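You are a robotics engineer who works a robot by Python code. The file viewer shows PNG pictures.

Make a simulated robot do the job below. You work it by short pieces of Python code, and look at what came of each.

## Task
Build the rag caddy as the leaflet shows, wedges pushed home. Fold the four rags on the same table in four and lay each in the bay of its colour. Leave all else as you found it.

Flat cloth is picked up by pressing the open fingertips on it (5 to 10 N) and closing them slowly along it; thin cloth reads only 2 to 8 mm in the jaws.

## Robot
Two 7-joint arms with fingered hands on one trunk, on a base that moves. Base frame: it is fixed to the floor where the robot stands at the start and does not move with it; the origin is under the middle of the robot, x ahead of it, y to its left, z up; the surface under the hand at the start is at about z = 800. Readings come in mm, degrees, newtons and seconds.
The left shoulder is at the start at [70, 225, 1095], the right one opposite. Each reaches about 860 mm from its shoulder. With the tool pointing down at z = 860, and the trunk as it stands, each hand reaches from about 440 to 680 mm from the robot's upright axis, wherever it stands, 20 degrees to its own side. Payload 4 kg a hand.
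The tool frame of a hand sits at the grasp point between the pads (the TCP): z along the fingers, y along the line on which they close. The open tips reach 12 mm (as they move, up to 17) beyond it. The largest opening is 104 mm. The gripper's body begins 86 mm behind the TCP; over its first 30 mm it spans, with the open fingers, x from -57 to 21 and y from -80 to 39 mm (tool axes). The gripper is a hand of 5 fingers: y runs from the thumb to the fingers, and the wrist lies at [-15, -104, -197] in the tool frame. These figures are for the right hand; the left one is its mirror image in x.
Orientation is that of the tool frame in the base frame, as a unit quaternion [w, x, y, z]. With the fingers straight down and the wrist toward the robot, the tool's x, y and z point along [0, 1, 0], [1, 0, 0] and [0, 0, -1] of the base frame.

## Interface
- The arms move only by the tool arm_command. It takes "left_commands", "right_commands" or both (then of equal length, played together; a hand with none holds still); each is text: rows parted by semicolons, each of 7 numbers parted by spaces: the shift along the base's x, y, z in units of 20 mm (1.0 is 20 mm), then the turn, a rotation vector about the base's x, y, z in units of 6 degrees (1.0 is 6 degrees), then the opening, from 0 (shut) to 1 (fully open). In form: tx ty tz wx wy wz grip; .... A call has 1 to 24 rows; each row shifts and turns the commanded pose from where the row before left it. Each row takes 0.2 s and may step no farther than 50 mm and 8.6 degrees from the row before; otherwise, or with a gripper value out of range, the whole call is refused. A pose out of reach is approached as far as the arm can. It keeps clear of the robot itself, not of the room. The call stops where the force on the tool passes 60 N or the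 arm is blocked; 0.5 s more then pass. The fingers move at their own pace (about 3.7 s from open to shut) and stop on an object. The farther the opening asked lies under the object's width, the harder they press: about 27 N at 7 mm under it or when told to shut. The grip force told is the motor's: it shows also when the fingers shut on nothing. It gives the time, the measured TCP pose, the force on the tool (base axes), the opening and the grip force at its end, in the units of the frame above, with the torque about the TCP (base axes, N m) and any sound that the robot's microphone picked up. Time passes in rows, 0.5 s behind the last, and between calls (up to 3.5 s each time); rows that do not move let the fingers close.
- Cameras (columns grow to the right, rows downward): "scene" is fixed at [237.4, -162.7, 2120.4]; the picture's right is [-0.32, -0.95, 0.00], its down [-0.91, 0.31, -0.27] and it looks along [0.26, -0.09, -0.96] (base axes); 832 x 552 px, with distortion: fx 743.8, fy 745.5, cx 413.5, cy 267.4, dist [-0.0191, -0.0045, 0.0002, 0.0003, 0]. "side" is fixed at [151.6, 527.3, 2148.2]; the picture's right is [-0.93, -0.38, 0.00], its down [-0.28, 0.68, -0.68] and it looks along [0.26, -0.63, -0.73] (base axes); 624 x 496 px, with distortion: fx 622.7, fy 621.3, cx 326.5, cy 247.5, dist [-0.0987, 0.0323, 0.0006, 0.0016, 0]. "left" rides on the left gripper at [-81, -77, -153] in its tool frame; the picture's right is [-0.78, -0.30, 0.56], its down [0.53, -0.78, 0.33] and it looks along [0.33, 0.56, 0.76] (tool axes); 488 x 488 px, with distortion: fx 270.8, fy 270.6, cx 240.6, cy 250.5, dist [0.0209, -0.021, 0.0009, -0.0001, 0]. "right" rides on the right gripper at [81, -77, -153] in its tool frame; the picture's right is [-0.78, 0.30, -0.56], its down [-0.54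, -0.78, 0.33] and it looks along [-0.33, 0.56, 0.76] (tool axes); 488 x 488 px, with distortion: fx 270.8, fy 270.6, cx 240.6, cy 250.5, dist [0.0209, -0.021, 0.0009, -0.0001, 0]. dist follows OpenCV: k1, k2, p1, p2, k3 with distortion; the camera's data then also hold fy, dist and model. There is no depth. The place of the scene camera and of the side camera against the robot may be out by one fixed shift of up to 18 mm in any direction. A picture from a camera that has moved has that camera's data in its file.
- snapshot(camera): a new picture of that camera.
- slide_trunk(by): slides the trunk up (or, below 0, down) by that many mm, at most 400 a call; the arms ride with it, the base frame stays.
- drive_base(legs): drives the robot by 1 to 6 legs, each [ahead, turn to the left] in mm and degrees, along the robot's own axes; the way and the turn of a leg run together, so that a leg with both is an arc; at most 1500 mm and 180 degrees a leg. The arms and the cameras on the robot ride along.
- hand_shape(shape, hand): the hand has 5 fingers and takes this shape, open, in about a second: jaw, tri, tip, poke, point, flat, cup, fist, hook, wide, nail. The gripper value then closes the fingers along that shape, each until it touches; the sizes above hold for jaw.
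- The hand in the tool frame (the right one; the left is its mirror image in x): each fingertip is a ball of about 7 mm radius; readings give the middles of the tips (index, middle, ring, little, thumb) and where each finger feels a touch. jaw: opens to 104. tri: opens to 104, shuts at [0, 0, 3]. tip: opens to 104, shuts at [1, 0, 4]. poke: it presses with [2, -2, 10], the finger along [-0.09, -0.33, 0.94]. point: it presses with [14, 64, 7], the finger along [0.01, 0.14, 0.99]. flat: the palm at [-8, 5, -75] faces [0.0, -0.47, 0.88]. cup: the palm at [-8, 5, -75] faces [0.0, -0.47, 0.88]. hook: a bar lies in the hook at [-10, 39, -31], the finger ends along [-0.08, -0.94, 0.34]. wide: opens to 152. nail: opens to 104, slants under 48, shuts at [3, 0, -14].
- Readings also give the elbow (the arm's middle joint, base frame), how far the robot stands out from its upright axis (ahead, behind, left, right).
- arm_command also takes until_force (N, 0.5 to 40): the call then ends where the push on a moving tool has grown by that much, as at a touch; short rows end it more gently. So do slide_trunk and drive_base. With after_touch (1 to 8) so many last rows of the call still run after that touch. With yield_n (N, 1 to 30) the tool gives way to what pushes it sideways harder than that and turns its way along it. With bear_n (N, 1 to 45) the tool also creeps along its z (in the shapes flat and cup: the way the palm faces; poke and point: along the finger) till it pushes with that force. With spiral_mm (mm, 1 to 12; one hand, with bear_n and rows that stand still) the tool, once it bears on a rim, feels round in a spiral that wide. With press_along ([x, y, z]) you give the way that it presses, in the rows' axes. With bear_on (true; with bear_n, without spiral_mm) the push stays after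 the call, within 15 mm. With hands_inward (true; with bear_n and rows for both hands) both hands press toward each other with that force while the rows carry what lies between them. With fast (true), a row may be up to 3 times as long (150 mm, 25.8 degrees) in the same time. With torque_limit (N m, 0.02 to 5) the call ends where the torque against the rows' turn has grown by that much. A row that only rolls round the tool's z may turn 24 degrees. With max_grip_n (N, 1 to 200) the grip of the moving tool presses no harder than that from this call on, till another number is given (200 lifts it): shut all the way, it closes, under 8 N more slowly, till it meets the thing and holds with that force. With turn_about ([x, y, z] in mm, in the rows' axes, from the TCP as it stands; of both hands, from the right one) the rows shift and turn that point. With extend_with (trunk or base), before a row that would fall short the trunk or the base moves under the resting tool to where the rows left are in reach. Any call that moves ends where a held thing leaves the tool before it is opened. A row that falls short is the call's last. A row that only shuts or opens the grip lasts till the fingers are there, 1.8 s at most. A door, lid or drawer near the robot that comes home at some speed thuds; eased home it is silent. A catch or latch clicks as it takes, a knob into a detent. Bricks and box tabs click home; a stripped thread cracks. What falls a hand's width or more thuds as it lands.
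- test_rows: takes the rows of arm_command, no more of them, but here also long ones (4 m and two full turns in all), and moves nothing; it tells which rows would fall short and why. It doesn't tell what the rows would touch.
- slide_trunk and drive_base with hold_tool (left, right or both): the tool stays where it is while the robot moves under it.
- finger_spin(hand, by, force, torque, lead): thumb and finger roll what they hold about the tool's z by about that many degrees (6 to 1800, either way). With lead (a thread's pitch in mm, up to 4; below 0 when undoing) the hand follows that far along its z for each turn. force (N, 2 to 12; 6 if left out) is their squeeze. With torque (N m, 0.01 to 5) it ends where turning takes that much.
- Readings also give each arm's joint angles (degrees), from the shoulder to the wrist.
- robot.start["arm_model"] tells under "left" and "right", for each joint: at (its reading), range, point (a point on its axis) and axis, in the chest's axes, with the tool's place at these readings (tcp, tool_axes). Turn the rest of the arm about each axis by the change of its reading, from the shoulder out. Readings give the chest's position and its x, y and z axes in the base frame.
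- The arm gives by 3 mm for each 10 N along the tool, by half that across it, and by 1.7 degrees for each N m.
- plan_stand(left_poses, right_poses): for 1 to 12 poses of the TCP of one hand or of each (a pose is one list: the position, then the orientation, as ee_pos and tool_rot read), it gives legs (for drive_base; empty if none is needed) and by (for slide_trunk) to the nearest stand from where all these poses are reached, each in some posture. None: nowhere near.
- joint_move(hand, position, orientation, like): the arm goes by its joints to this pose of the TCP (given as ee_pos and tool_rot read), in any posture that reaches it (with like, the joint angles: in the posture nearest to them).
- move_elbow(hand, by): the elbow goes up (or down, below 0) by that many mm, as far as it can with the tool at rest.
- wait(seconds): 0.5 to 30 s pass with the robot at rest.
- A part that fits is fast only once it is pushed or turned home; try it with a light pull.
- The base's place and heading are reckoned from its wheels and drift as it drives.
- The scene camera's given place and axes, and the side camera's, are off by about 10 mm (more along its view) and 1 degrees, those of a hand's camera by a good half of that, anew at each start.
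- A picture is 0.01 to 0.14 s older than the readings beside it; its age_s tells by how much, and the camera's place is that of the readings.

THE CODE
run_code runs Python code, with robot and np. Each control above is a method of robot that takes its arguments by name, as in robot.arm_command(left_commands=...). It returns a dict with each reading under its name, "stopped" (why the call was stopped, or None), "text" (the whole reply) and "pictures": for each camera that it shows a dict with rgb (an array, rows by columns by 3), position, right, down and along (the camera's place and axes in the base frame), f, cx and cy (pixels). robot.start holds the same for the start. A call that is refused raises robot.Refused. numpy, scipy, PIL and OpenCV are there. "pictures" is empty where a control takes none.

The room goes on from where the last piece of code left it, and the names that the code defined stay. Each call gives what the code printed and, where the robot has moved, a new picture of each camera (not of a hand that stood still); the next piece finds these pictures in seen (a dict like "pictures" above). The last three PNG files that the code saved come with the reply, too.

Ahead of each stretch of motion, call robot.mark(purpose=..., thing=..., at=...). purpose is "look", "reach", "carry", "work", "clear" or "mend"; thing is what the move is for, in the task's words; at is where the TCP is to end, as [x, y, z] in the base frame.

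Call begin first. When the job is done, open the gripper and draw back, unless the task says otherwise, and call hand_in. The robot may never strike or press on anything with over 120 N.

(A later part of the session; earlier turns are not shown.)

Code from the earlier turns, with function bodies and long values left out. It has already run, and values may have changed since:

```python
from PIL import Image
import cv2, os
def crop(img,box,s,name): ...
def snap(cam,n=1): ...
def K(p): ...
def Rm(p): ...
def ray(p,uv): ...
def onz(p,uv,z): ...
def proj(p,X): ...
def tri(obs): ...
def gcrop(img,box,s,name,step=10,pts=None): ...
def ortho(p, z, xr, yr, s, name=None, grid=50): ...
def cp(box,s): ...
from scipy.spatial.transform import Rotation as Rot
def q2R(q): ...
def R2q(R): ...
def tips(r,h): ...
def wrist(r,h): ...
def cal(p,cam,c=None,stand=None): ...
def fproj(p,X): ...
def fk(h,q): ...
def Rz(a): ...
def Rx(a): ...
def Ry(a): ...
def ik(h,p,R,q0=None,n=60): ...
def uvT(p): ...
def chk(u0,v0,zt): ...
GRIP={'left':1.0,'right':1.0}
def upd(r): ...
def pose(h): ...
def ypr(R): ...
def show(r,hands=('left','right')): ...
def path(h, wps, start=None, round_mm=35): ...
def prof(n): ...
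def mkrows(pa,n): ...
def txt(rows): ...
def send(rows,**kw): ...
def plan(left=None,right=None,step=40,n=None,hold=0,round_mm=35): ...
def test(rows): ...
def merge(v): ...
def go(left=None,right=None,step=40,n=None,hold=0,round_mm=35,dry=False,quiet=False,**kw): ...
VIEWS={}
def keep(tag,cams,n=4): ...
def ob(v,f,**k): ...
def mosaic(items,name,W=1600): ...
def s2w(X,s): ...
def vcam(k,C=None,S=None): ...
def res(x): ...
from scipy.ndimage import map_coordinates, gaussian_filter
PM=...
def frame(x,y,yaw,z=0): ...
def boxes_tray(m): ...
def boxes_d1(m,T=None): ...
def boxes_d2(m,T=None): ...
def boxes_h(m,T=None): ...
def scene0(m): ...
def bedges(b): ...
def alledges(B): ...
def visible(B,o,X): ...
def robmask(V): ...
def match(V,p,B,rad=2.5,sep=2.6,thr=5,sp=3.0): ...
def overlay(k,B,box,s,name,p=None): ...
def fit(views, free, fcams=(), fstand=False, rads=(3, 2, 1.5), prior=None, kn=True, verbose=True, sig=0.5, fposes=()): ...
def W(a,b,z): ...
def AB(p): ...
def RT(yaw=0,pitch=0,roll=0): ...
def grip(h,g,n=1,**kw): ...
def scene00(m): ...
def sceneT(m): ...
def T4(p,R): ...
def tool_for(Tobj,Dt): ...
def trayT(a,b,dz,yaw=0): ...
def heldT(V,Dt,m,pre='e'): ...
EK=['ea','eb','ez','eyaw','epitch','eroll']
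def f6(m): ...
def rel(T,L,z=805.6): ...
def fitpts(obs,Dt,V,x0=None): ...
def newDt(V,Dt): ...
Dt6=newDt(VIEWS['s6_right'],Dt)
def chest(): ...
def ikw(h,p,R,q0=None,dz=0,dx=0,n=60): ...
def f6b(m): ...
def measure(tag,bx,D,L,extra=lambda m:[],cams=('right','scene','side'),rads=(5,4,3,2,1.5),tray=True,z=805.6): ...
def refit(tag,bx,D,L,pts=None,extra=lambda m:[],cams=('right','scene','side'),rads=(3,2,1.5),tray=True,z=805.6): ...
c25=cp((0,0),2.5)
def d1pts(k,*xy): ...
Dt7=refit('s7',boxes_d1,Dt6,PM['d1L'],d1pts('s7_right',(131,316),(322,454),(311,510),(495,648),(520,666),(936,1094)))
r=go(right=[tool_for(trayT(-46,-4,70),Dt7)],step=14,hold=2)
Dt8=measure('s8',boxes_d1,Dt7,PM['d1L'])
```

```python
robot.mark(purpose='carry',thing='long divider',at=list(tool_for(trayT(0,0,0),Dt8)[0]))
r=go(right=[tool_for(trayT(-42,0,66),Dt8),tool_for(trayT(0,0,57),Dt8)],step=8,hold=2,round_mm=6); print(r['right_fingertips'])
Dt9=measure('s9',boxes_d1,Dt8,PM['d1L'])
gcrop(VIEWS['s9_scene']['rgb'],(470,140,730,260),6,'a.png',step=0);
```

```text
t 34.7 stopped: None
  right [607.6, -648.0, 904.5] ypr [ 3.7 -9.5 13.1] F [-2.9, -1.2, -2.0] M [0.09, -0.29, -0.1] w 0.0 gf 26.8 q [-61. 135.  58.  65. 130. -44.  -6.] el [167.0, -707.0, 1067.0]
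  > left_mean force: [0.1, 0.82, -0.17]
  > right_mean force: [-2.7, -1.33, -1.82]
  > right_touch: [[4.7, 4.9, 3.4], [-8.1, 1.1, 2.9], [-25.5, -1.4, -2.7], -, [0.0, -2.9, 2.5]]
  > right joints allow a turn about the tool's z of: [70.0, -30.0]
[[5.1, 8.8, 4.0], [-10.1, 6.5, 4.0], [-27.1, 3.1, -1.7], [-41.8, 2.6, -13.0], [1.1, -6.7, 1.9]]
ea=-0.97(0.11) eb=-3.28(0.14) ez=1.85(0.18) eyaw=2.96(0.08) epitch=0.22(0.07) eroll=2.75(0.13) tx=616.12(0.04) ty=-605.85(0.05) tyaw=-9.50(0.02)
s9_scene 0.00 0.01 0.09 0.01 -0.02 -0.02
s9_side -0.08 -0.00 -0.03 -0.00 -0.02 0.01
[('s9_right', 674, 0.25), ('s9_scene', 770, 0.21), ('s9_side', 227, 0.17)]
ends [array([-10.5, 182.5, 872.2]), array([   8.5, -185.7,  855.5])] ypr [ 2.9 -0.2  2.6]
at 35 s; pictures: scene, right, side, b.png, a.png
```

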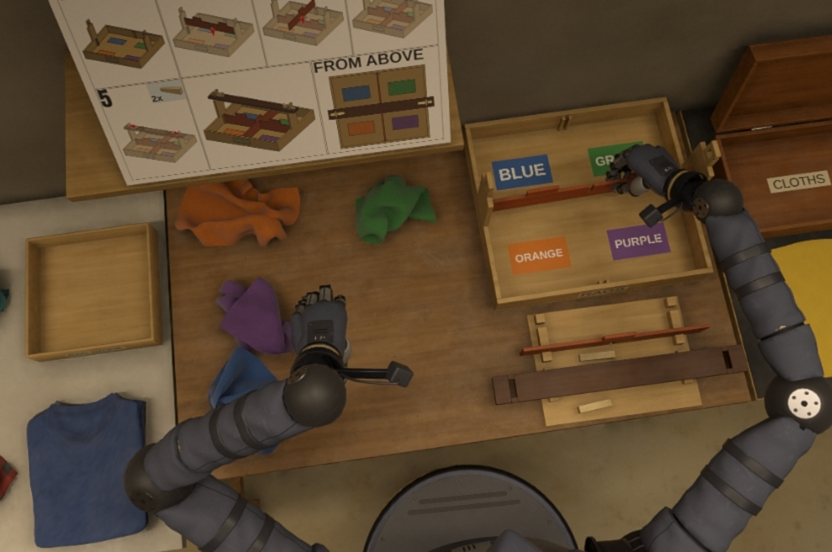

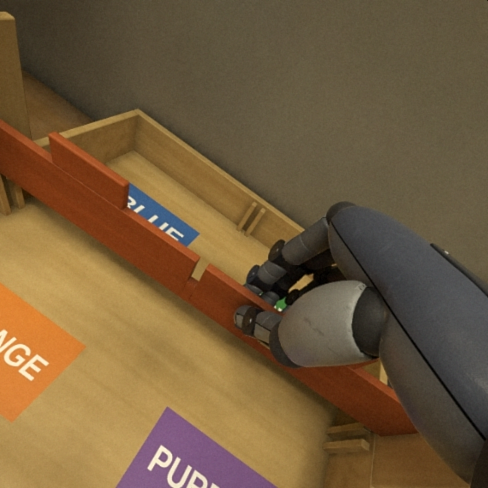

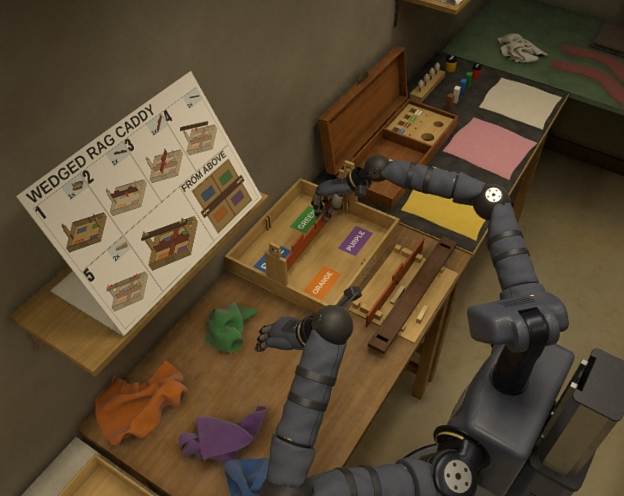

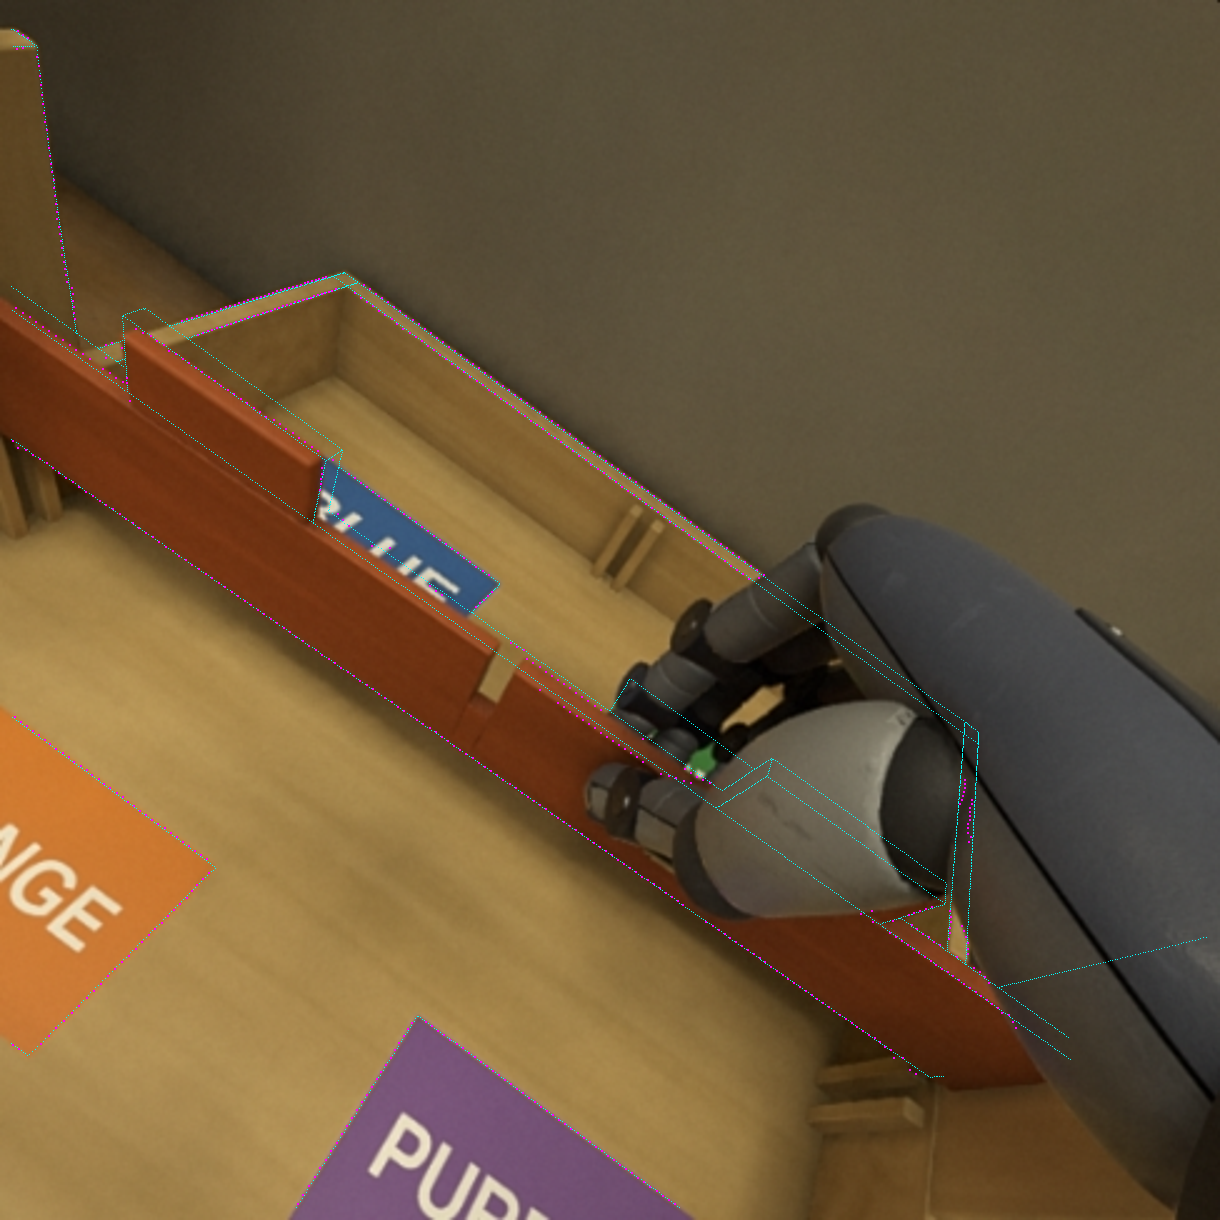

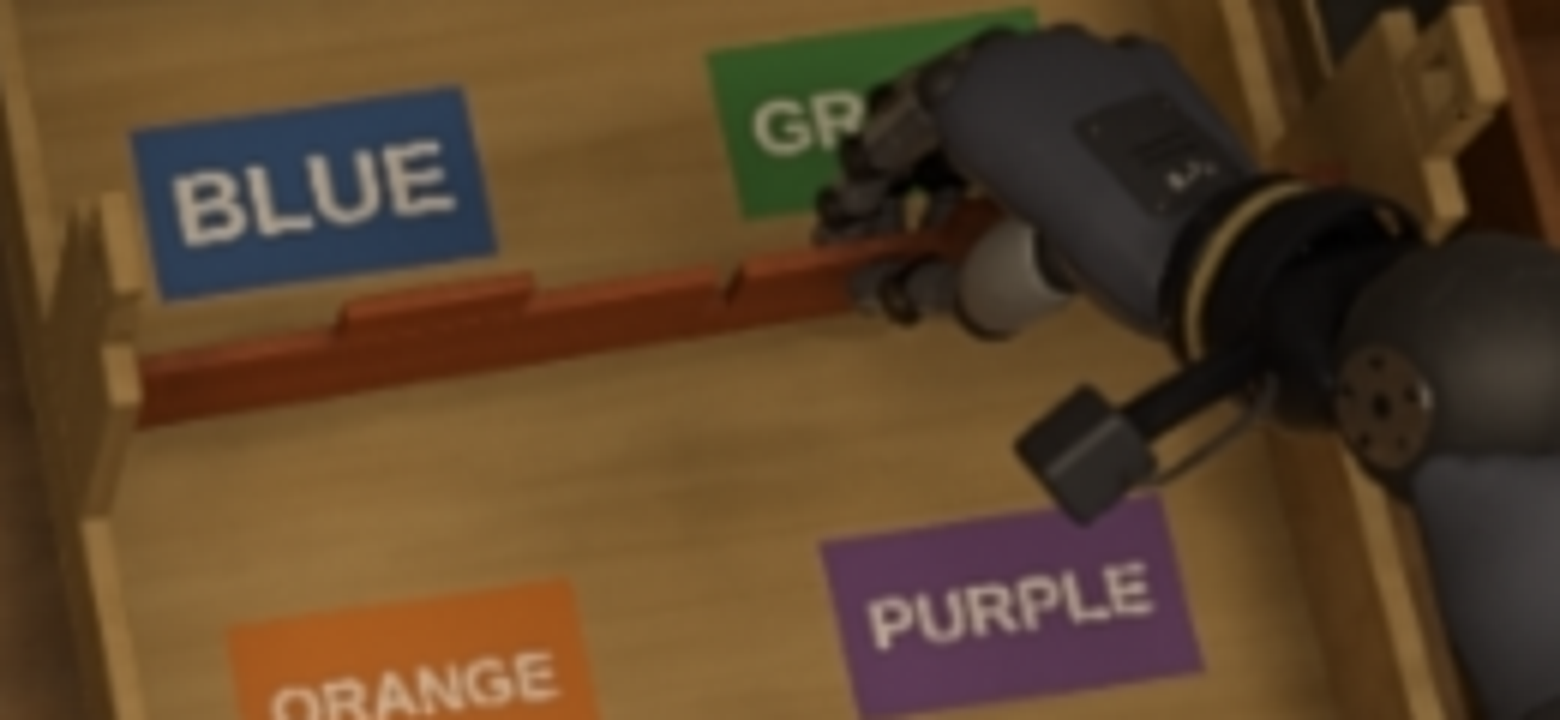

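```python
PM.update(gg=4.3,gt=5,gp=8,gz=852,sl=4.2)
_bt=boxes_tray
def boxes_guides(m):
    T=frame(m['tx'],m['ty'],m['tyaw']);B=[]
    for s in (1,-1):
        for t in (1,-1):
            g=sorted([t*m['gg'],t*(m['gg']+m['gt'])])
            B.append((T,g,sorted([s*(m['Hb']-m['tw']),s*(m['Hb']-m['tw']-m['gp'])]),[m['zf'],m['gz']],'post'))
            B.append((T,sorted([s*(m['Ha']-m['tw']),s*(m['Ha']-m['tw']-m['gp'])]),g,[m['zf'],m['gz']],'post'))
    return B
def boxes_d1(m,T=None):
    T=frame(m['d1x'],m['d1y'],m['d1yaw']) if T is None else T;t=[-m['dt'],m['dt']]
    return [(T,t,sorted([s*m['sl'],s*m['d1L']]),[m['dz0'],m['dz1']],'d1') for s in (1,-1)]+[(T,t,sorted([s*m['tab0'],s*m['tab1']]),[m['dz1'],m['dz1']+m['tabh']],'tab') for s in (1,-1)]
Dt9=refit('s9',boxes_d1,Dt8,PM['d1L'],d1pts('s9_right',(124,335),(309,468),(305,521),(492,653),(518,669),(948,1089)),extra=boxes_guides)
f9=lambda m: boxes_tray(m)+boxes_guides(m)+boxes_d1(m,heldT(VIEWS['s9_right'],Dt9,m))
f8=lambda m: boxes_tray(m)+boxes_guides(m)+boxes_d1(m,heldT(VIEWS['s8_right'],Dt8,m))
f6=lambda m: boxes_tray(m)+boxes_guides(m)+boxes_d1(m,heldT(VIEWS['s6_right'],Dt6,m))
fit([('s9_right',f9),('s8_right',f8),('s6_right',f6)],['gg','gt','gp','gz','sl'],fposes=['s8_right','s6_right','s9_right'],rads=(3,2,2,1.5))
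ims=[overlay('s9_right',f9(PM),(0,90,110,230),6,None),overlay('s9_right',f9(PM),(310,380,430,470),6,None),overlay('s8_right',f8(PM),(0,420,100,488),6,None)]
o=Image.new('RGB',(1400,960));o.paste(ims[0],(0,0));o.paste(ims[1],(670,0));o.paste(ims[2],(670,550));o.save('a.png')
```

```text
[ 1.4 -0.4 -0.7  0.3 -4.  -0.9] [ 0.3 -0.2 -0.1 -1.6  0.6  1.1 -0.4  0.3 -0.7  1.   0.3 -0.5]
ea=-0.01(0.12) eb=-0.08(0.10) ez=-1.45(0.18) eyaw=0.64(0.04) epitch=-1.34(0.07) eroll=-1.54(0.07) tx=616.12(0.03) ty=-605.91(0.05) tyaw=-9.55(0.01)
s9_scene -0.01 -0.00 0.14 0.02 -0.02 0.02
s9_side -0.11 -0.03 -0.06 -0.00 -0.02 0.03
[('s9_right', 1016, 0.24), ('s9_scene', 754, 0.17), ('s9_side', 214, 0.16)]
ends [array([ -1.1, 183.9, 855.1]), array([   2.8, -184.9,  866. ])] ypr [ 0.7 -1.7 -1.7]
gg=3.92(0.06) gt=5.38(0.08) gp=8.08(0.06) gz=854.10(0.32) sl=3.76(0.09)
s8_right 0.10 -0.19 0.29 -0.07 -0.05 0.00
s6_right -0.52 -0.08 -0.04 0.05 0.06 0.02
s9_right 0.01 -0.19 0.30 -0.05 -0.03 -0.00
[('s9_right', 1014, 0.24), ('s8_right', 1076, 0.22), ('s6_right', 1224, 0.23)]
at 35 s; pictures: b.png, a.png
```

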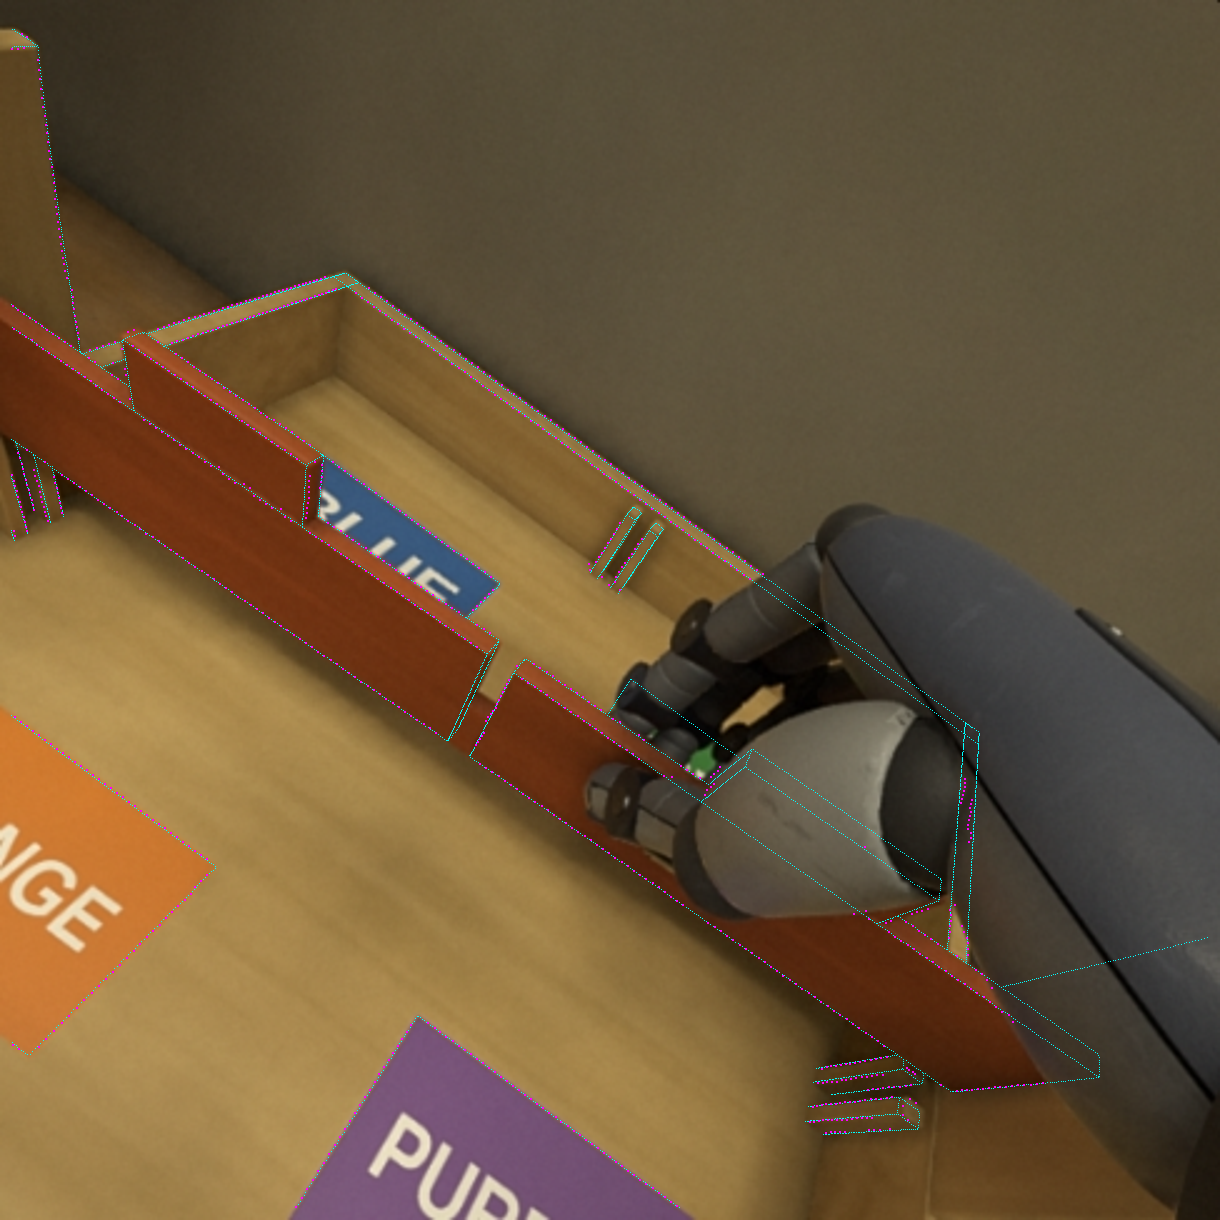

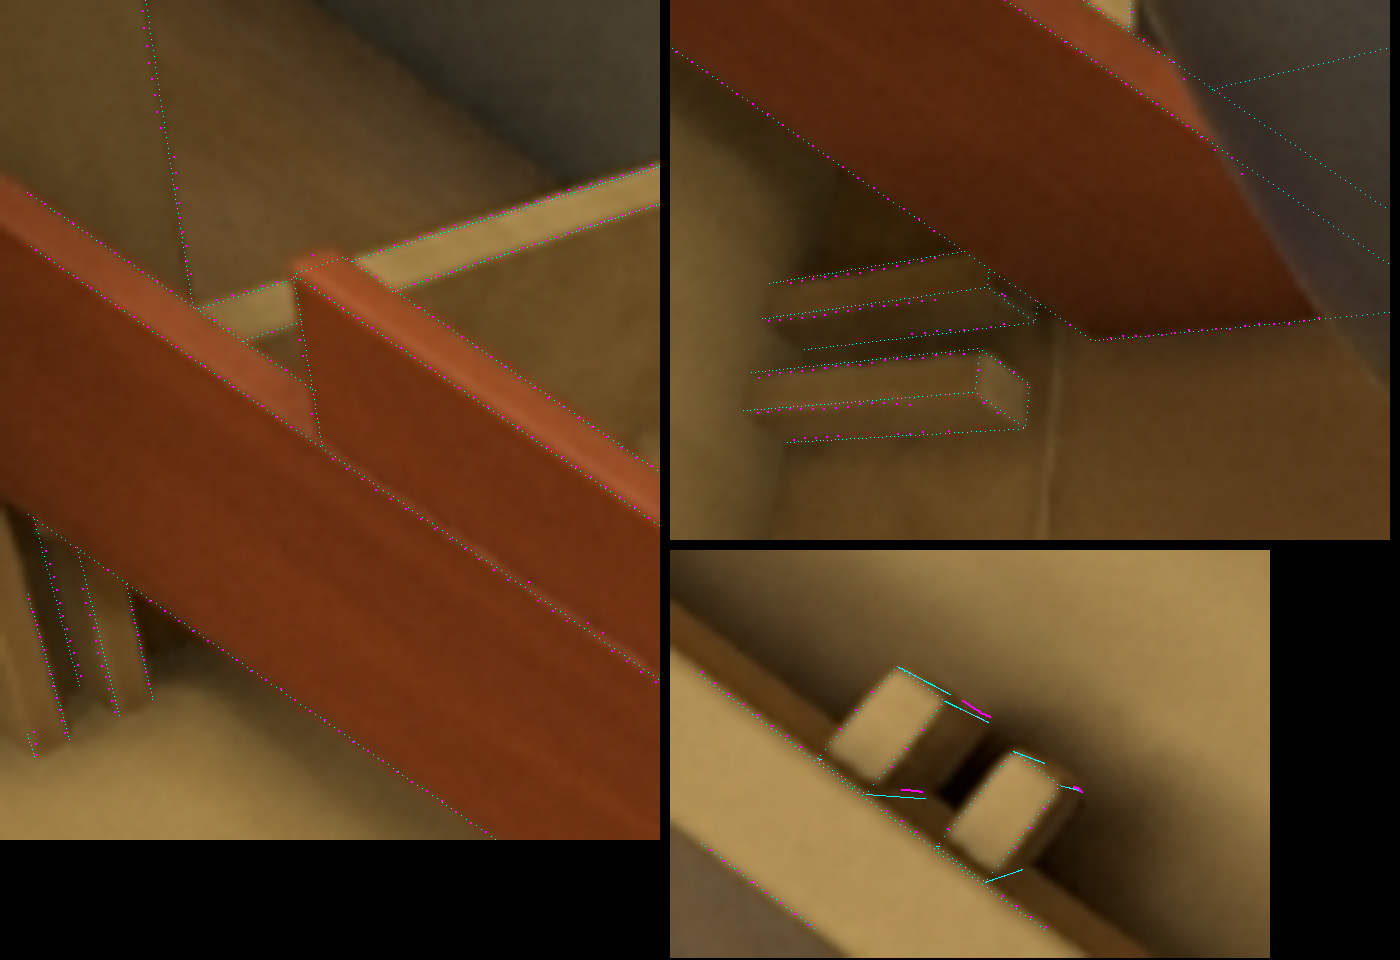

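```python
def objT(a,b,dz,yaw=0,pitch=0,roll=0,zc=805.6):
    C=np.eye(4);C[2,3]=zc
    return trayT(a,b,dz)@C@T4([0,0,0],Rz(yaw)@Ry(pitch)@Rx(roll))@np.linalg.inv(C)
def steps(h,poses,g=None,**kw):
    p,R=pose(h);rows=[]
    for p2,R2 in poses:
        rows.append(list((p2-p)/20)+list(np.degrees(Rot.from_matrix(R2@R.T).as_rotvec())/6)+[GRIP[h] if g is None else g]);p,R=p2,R2
    r=send({h:rows},**kw);show(r,[h]);return r
A=tool_for(objT(0,0.2,55.5,0,-1,-1.6),Dt9);B=tool_for(objT(0,0.2,48.5,0,-1,-1.4),Dt9)
r=steps('right',[A,A,((A[0]+B[0])/2,B[1]),B,B]);print(r['right_fingertips'])
Dt10=measure('s10',boxes_d1,Dt9,PM['d1L'],extra=boxes_guides,rads=(3,2,1.5))
```

```text
t 35.8 stopped: None
  right [607.2, -647.6, 898.5] ypr [ 3.1 -8.6 13.5] F [-2.7, -1.0, -0.2] M [0.15, -0.1, 0.01] w 0.0 gf 27.2 q [-61. 136.  58.  65. 130. -44.  -5.] el [169.0, -706.0, 1067.0]
  > right_touch: [[5.0, 5.1, 4.3], [-9.0, 1.7, 4.3], [-26.6, -1.3, -2.6], -, [-0.2, -2.6, 2.5]]
  > right joints allow a turn about the tool's z of: [70.0, -30.0]
[[5.1, 8.8, 4.0], [-10.1, 7.1, 3.2], [-28.0, 3.5, -1.9], [-41.8, 2.6, -13.0], [0.2, -7.0, 2.9]]
ea=-1.03(0.14) eb=-0.73(0.11) ez=-0.34(0.22) eyaw=1.08(0.14) epitch=2.64(0.13) eroll=1.65(0.21) tx=615.89(0.03) ty=-605.89(0.04) tyaw=-9.52(0.01)
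s10_scene -0.01 -0.02 0.03 0.01 -0.02 0.00
s10_side -0.08 -0.03 -0.00 -0.01 -0.01 0.03
[('s10_right', 801, 0.29), ('s10_scene', 722, 0.19), ('s10_side', 217, 0.21)]
ends [array([ -5.4, 184.5, 854.7]), array([   1.3, -184.5,  853.9])] ypr [1.  1.9 0.1]
at 36 s; pictures: scene, right, side, b.png
```

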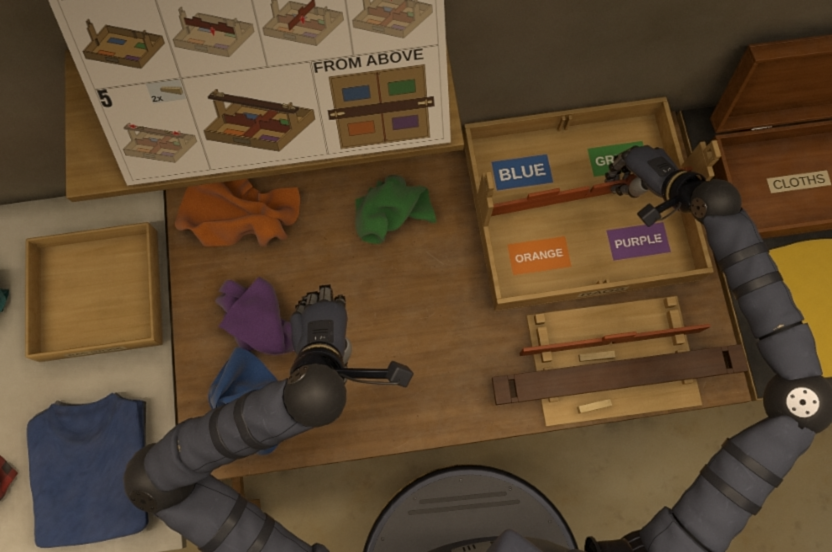

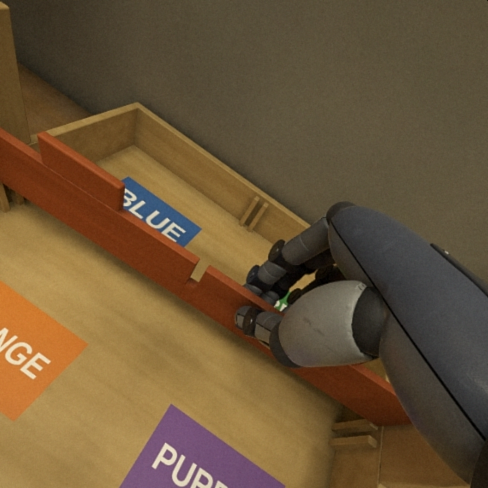

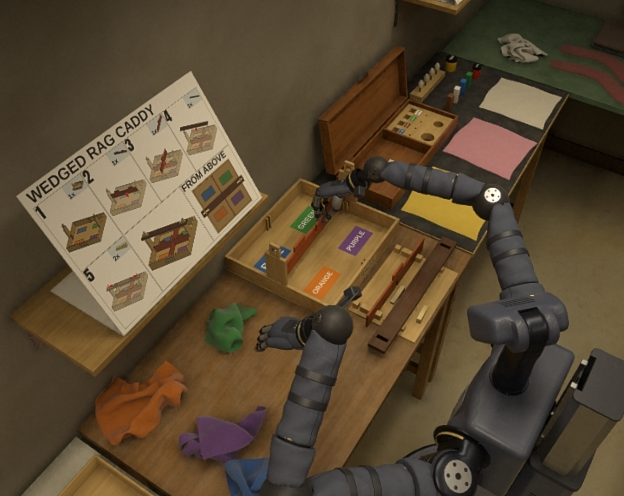

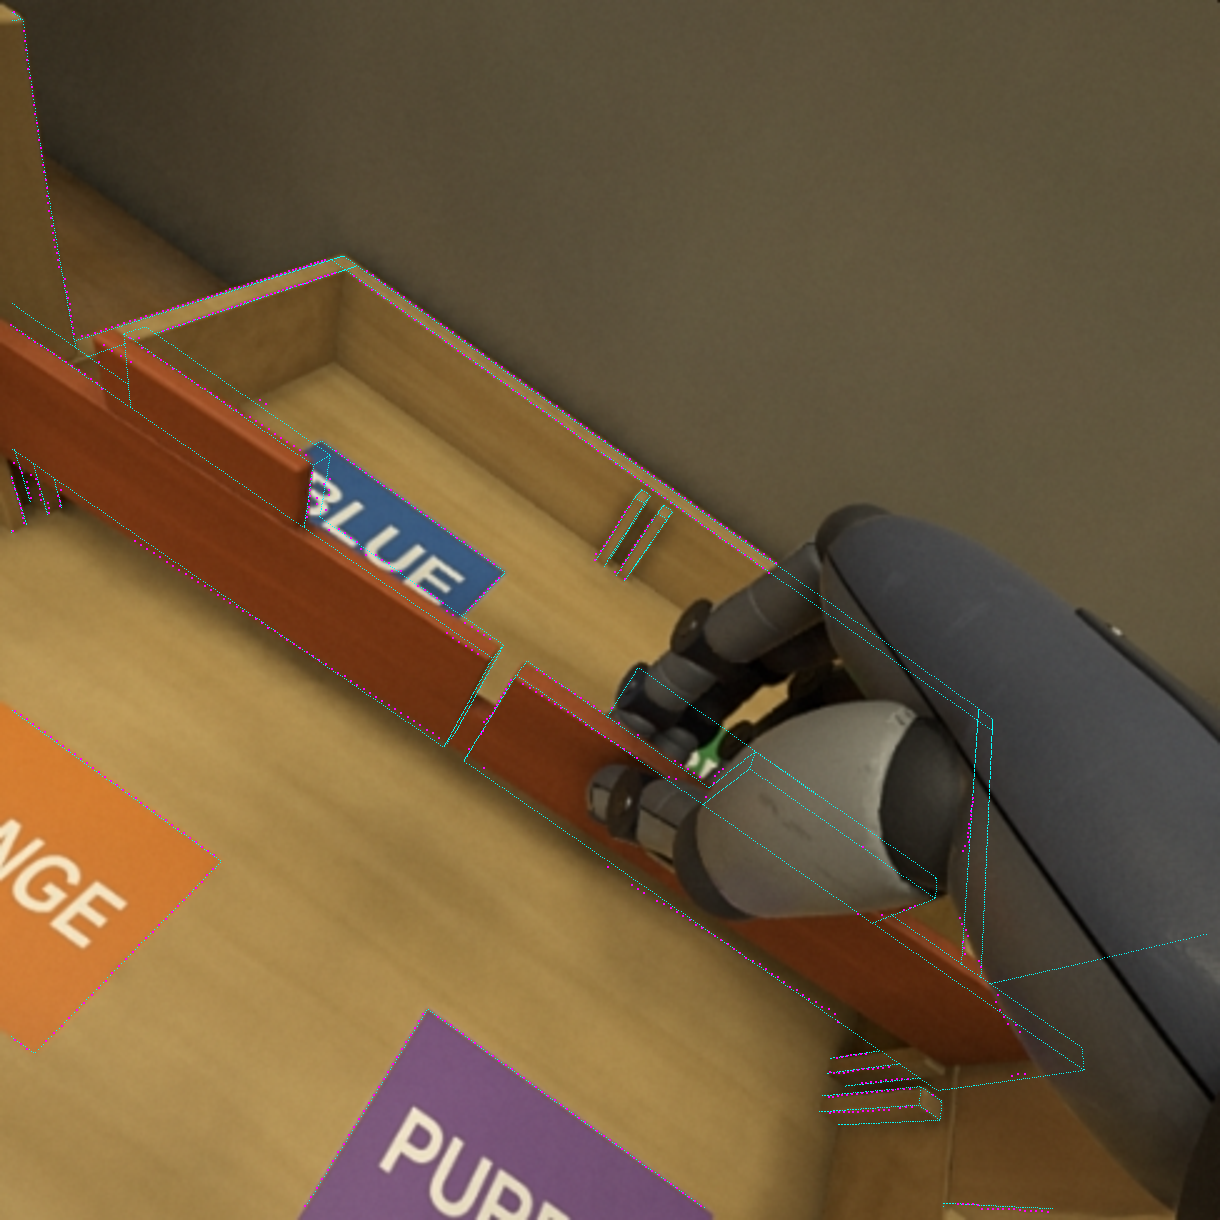

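```python
Dt10=refit('s10',boxes_d1,Dt9,PM['d1L'],d1pts('s10_right',(95,343),(299,473),(297,526),(491,658),(517,676),(955,1065)),extra=boxes_guides)
gcrop(np.clip(VIEWS['s10_right']['rgb']*1.6,0,255).astype(np.uint8),(0,110,90,230),8,'a.png',step=0);
```

```text
[ 0.  -1.3  2.5  1.9 -5.   0.8] [ 0.9 -0.9 -1.3 -0.5  0.   1.7  0.1  0.2  0.2 -0.1  0.1 -0.3]
ea=-1.82(0.11) eb=-0.62(0.09) ez=1.25(0.18) eyaw=2.73(0.04) epitch=-1.22(0.07) eroll=1.41(0.07) tx=615.88(0.03) ty=-605.90(0.04) tyaw=-9.52(0.01)
s10_scene -0.00 0.08 0.07 0.01 -0.01 -0.00
s10_side -0.07 -0.01 -0.07 -0.00 -0.01 0.02
[('s10_right', 1014, 0.24), ('s10_scene', 752, 0.17), ('s10_side', 223, 0.17)]
ends [array([ -9.9, 184.4, 855.5]), array([   8. , -184.2,  856.3])] ypr [ 2.8 -1.9 -0.1]
at 36 s; pictures: b.png, a.png
```

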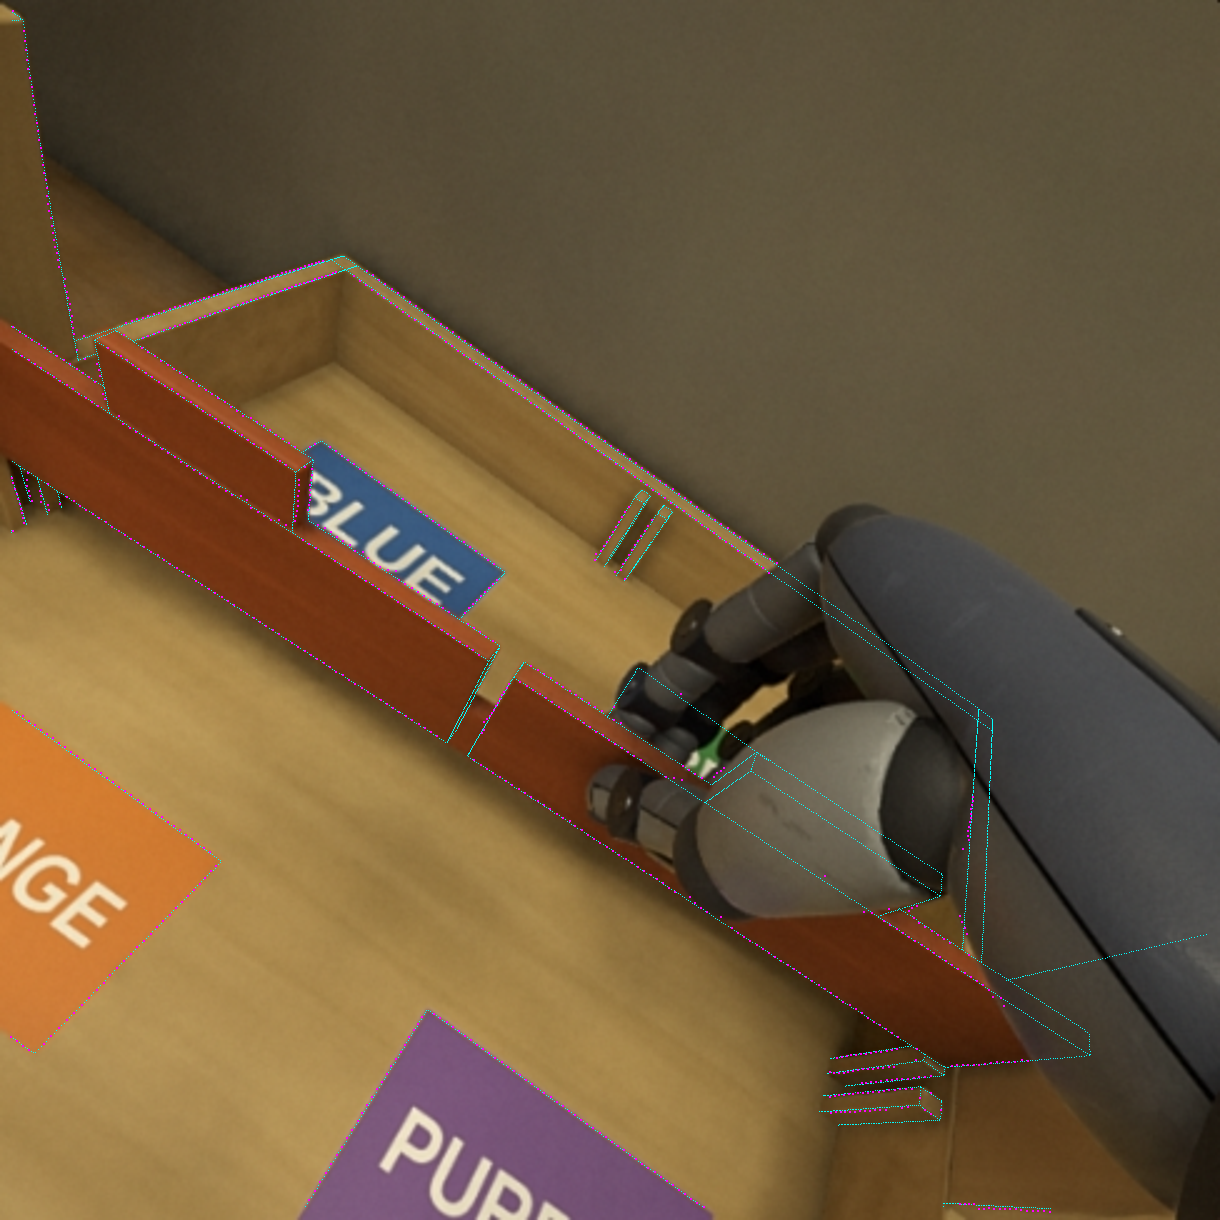

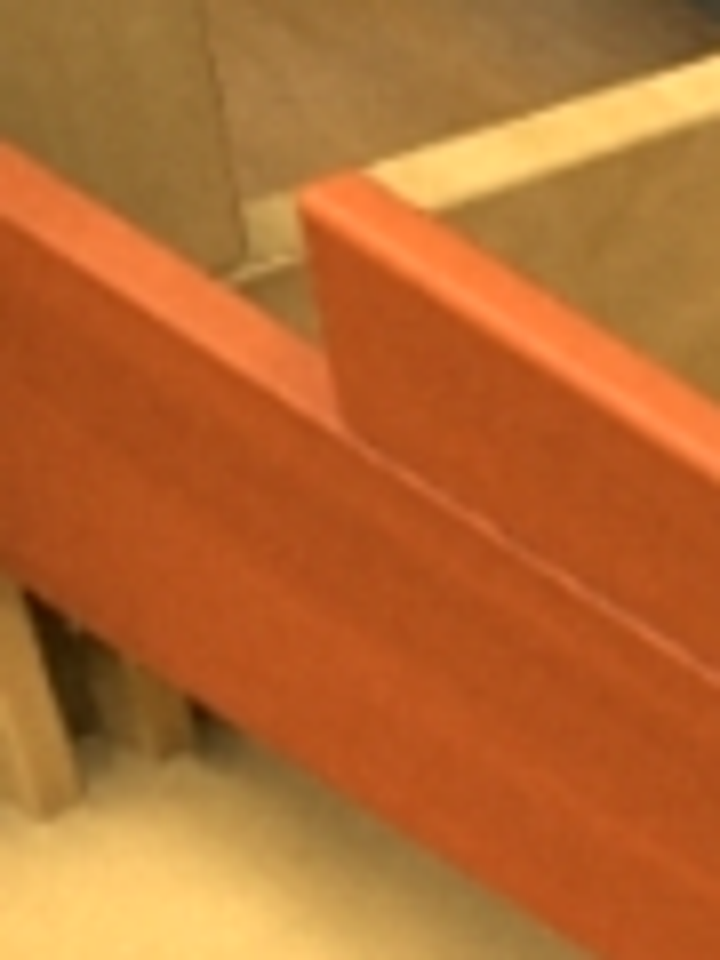

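```python
def lerp_poses(A,B,n):
    rv=Rot.from_matrix(B[1]@A[1].T).as_rotvec()
    return [(A[0]+(B[0]-A[0])*i/n,Rot.from_rotvec(rv*i/n).as_matrix()@A[1]) for i in range(1,n+1)]
B=tool_for(objT(0,0,49,-0.2,-1,-0.3),Dt10)
r=steps('right',lerp_poses(pose('right'),B,5)+[B,B]);print(r['right_fingertips'])
keep('s11',['right','scene','side'])
def globalfit(tag,bx,D,L,extra,grid,z=805.6):
    # coarse search over the held part's pose, by edge strength
    V=VIEWS[tag+'_right'];p=vcam(V);img=gaussian_filter(V['rgb'].astype(float),(1,1,0))
    f=img; red=np.clip((f[...,0]-1.55*f[...,1])/(f[...,0]+10)*6,0,1)
    return red
Dt11=refit('s11',boxes_d1,Dt10,PM['d1L'],extra=boxes_guides)
```

```text
t 37.3 stopped: None
  right [605.9, -647.2, 898.4] ypr [ 0.3 -7.8 13.7] F [-0.7, -0.8, 2.7] M [0.15, -0.01, 0.09] w 0.0 gf 27.0 q [-59. 136.  55.  66. 128. -43.  -0.] el [167.0, -705.0, 1073.0]
  > left_mean force: [0.14, 0.76, -0.22]
  > right_mean force: [-0.65, -0.72, 2.61]
  > right_touch: [[5.3, 4.0, 3.6], [-9.7, 3.1, 4.0], [-27.3, 0.4, -2.3], [-41.5, -2.8, -13.3], [-1.0, -3.3, 3.2]]
  > right joints allow a turn about the tool's z of: [60.0, -30.0]
[[5.3, 8.3, 4.3], [-10.1, 7.1, 3.2], [-28.0, 3.5, -1.9], [-42.1, 5.0, -11.6], [0.2, -7.0, 2.9]]
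ea=0.66(0.14) eb=0.39(0.14) ez=-3.59(0.24) eyaw=1.88(0.07) epitch=1.81(0.13) eroll=2.26(0.13) tx=616.01(0.04) ty=-606.04(0.04) tyaw=-9.54(0.01)
s11_scene -0.02 -0.07 0.06 0.02 -0.01 0.02
s11_side -0.10 -0.04 -0.01 -0.00 -0.01 0.03
[('s11_right', 756, 0.3), ('s11_scene', 716, 0.19), ('s11_side', 222, 0.21)]
ends [array([ -7.4, 186.1, 859.2]), array([   4.9, -182.4,  845.3])] ypr [1.9 0.7 2.2]
at 37 s; pictures: scene, side, b.png
```

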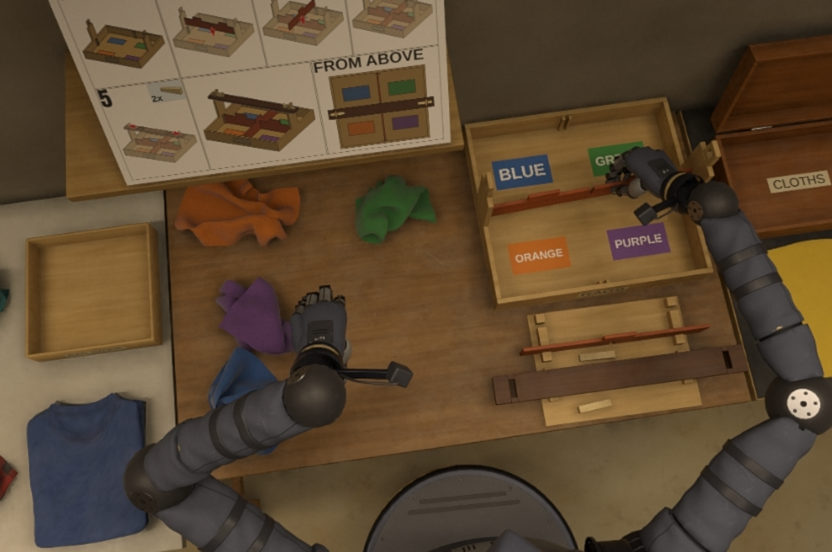

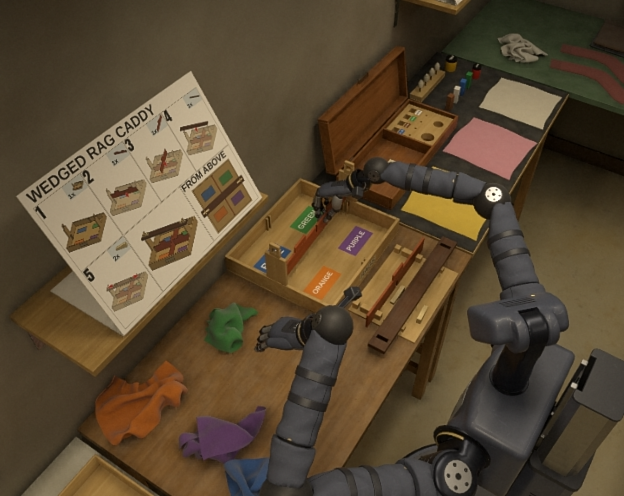

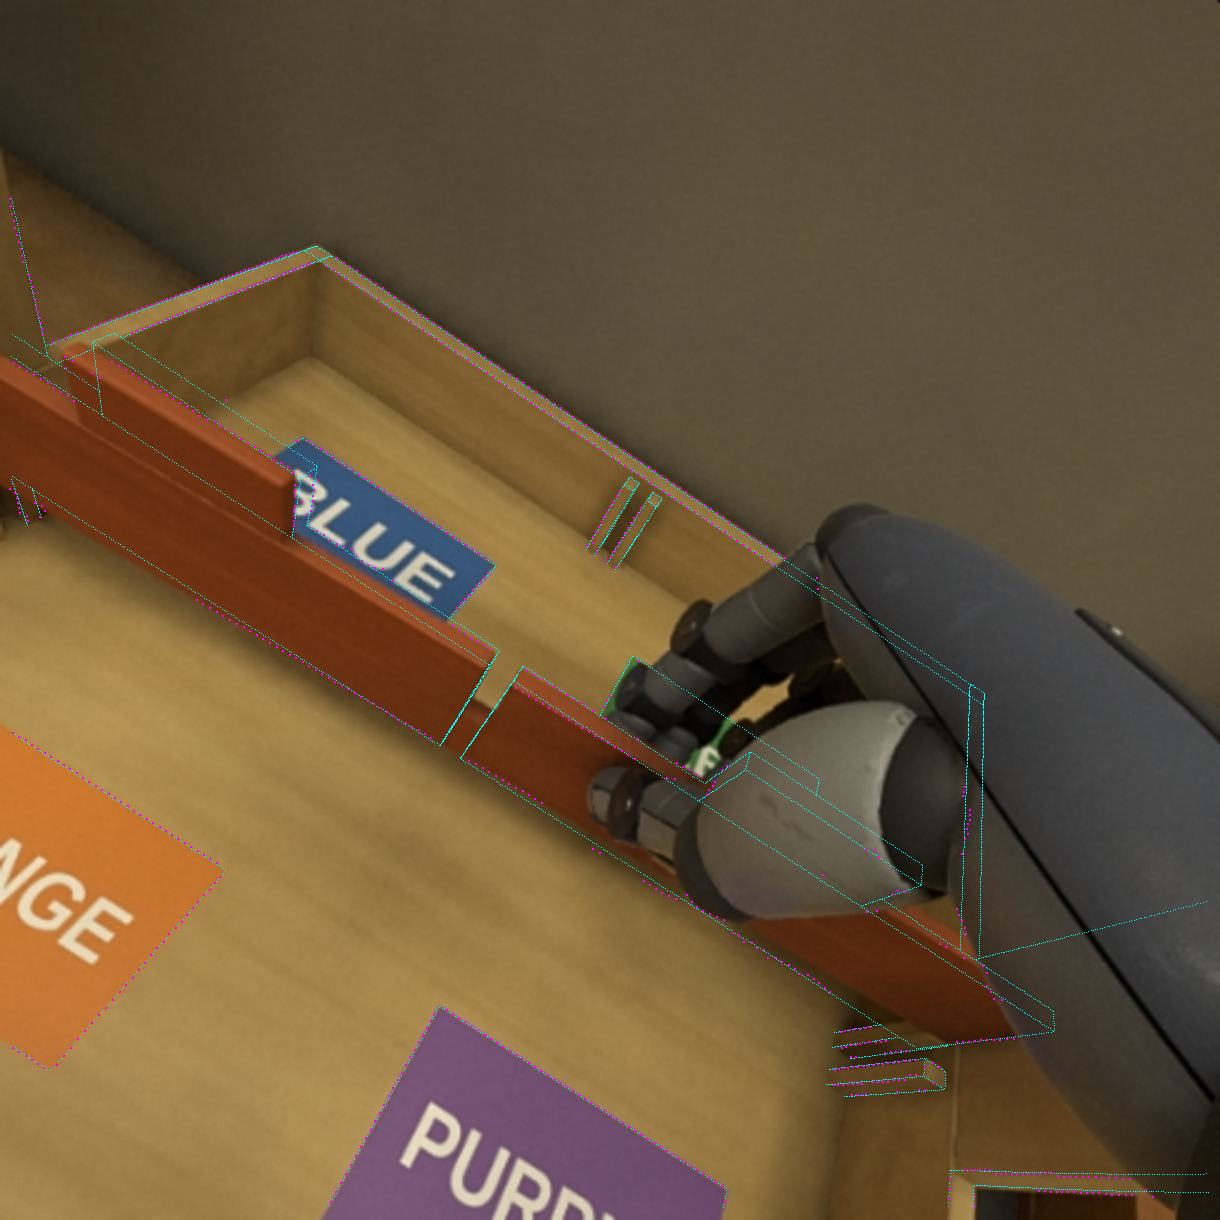

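```python
def redmap(V):
    f=gaussian_filter(V['rgb'].astype(float),(0.6,0.6,0))
    return (f[...,0]>1.75*f[...,1])&(f[...,0]>45)&(f[...,0]<200)
def rendermask(p,B,shape):
    M=np.zeros(shape,np.uint8)
    for T,a,b,z,kind in B:
        X=np.array([(x,y,w) for x in a for y in np.linspace(b[0],b[1],4) for w in z])@T[:3,:3].T+T[:3,3]
        c=(X-p['position'])@np.array([p['right'],p['down'],p['along']]).T
        uv=fproj(dict(p,dist=p['dist']*(0 if p['f']<300 else 1)),X)
        cv2.fillConvexPoly(M,cv2.convexHull(np.clip(uv*16,-3e4,3e4).astype(np.int32)),1,shift=4)
    return M>0
def coarse(tag,bx,D,cmap=redmap,cams=('right','scene'),sig=(3,2,3,3,4,3)):
    V=VIEWS[tag+'_right'];dat=[]
    for c in cams:
        U=VIEWS[tag+'_'+c];p=vcam(U);red=cmap(U);m0=dict(PM,**{k:0. for k in EK})
        roi=cv2.dilate(rendermask(p,bx(m0,heldT(V,D,m0)),red.shape).astype(np.uint8),np.ones((41,41) if c=='right' else (17,17)))>0
        dat.append((p,np.where(red&roi,1.,np.where(robmask(U),0,-1.))*(1 if c=='right' else 3)))
    def cost(x):
        m=dict(PM,**dict(zip(EK,x)));B=bx(m,heldT(V,D,m));return -sum(w[rendermask(p,B,w.shape)].sum() for p,w in dat)
    rng=np.random.default_rng(0);mu=np.zeros(6);C=np.diag(np.array(sig,float)**2)
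    for it in range(22):
        X=rng.multivariate_normal(mu,C,90);c=np.array([cost(x) for x in X]);E=X[np.argsort(c)[:16]];C=0.45*C+0.55*(E-mu).T@(E-mu)/16;mu=E.mean(0)
    return mu
def meas(tag,bx,D,L,extra=boxes_guides,cmap=redmap,new=True,z=805.6,cams=('right','scene','side')):
    if new: keep(tag,['right','scene','side'])
    V=VIEWS[tag+'_right']; mu=coarse(tag,bx,D,cmap) if cmap else np.zeros(6); PM.update(zip(EK,mu)); print('coarse',mu)
    f=lambda m: boxes_tray(m)+extra(m)+bx(m,heldT(V,D,m))
    fit([(tag+'_'+c,f) for c in cams],EK+['tx','ty','tyaw'],rads=(3,2,1.5,1.5),fposes=[tag+'_'+c for c in cams if c!='right'])
    T=heldT(V,D,PM); print('ends',rel(T,L,z),'ypr',Rot.from_matrix(Rz(-PM['tyaw'])@T[:3,:3]).as_euler('ZYX',degrees=True))
    overlay(tag+'_right',f(PM),(0,0,488,488),2.5,'b.png')
    return newDt(V,D)
Dt11=meas('s11',boxes_d1,Dt10,PM['d1L'],new=False)
p,R=pose('right')
r=steps('right',lerp_poses((p,R),(p+[0,0,11],R),3)+[(p+[0,0,11],R)]*3);print(r['right_fingertips'])
Dt12=meas('s12',boxes_d1,Dt11,PM['d1L'])
```

```text
coarse [-0.9  0.1 -3.2  3.7 -3.7  3.3]
ea=-1.77(0.11) eb=-0.17(0.10) ez=-0.27(0.20) eyaw=2.52(0.04) epitch=-1.65(0.07) eroll=-0.03(0.08) tx=615.99(0.04) ty=-606.05(0.04) tyaw=-9.54(0.01)
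s11_scene -0.01 0.03 0.10 0.02 -0.01 0.02
s11_side -0.08 -0.02 -0.06 -0.00 -0.02 0.02
[('s11_right', 999, 0.24), ('s11_scene', 752, 0.17), ('s11_side', 221, 0.16)]
ends [array([-10.2, 184.5, 855.1]), array([   6.4, -184.1,  856. ])] ypr [ 2.6 -2.7 -0.1]
t 38.6 stopped: None
  right [606.5, -647.7, 907.4] ypr [-0.2 -7.7 13.7] F [-3.6, 0.5, -1.5] M [0.0, -0.39, -0.39] w 0.4 gf 27.2 q [-58. 136.  55.  66. 128. -44.   1.] el [167.0, -703.0, 1077.0]
  > left_mean force: [-0.64, 1.15, 0.08]
  > right_mean force: [-3.46, 0.44, -1.42]
  > right_touch: [[5.2, 4.1, 3.8], [-9.8, 1.9, 4.4], [-26.9, 1.0, -2.9], [-41.3, -2.5, -13.1], [-0.4, -3.1, 3.0]]
  > right joints allow a turn about the tool's z of: [60.0, -30.0]
[[5.3, 8.3, 4.3], [-10.1, 7.1, 3.2], [-26.9, 4.9, -2.0], [-42.1, 3.0, -12.4], [-0.3, -7.3, 2.3]]
coarse [ 0.6 -0.5 -2.8  0.9 -3.   2.5]
ea=0.10(0.11) eb=-0.37(0.09) ez=-0.48(0.20) eyaw=-0.29(0.04) epitch=-0.80(0.06) eroll=-0.73(0.08) tx=616.00(0.04) ty=-606.03(0.04) tyaw=-9.55(0.01)
s12_scene 0.02 0.05 0.14 0.02 -0.01 0.02
s12_side -0.09 -0.03 -0.08 -0.00 -0.02 0.03
[('s12_right', 1014, 0.26), ('s12_scene', 758, 0.17), ('s12_side', 219, 0.16)]
ends [array([ -6.1, 183.4, 861. ]), array([   5.3, -185.4,  867. ])] ypr [ 1.8 -3.4 -0.9]
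at 39 s; pictures: scene, right, side, b.png
```

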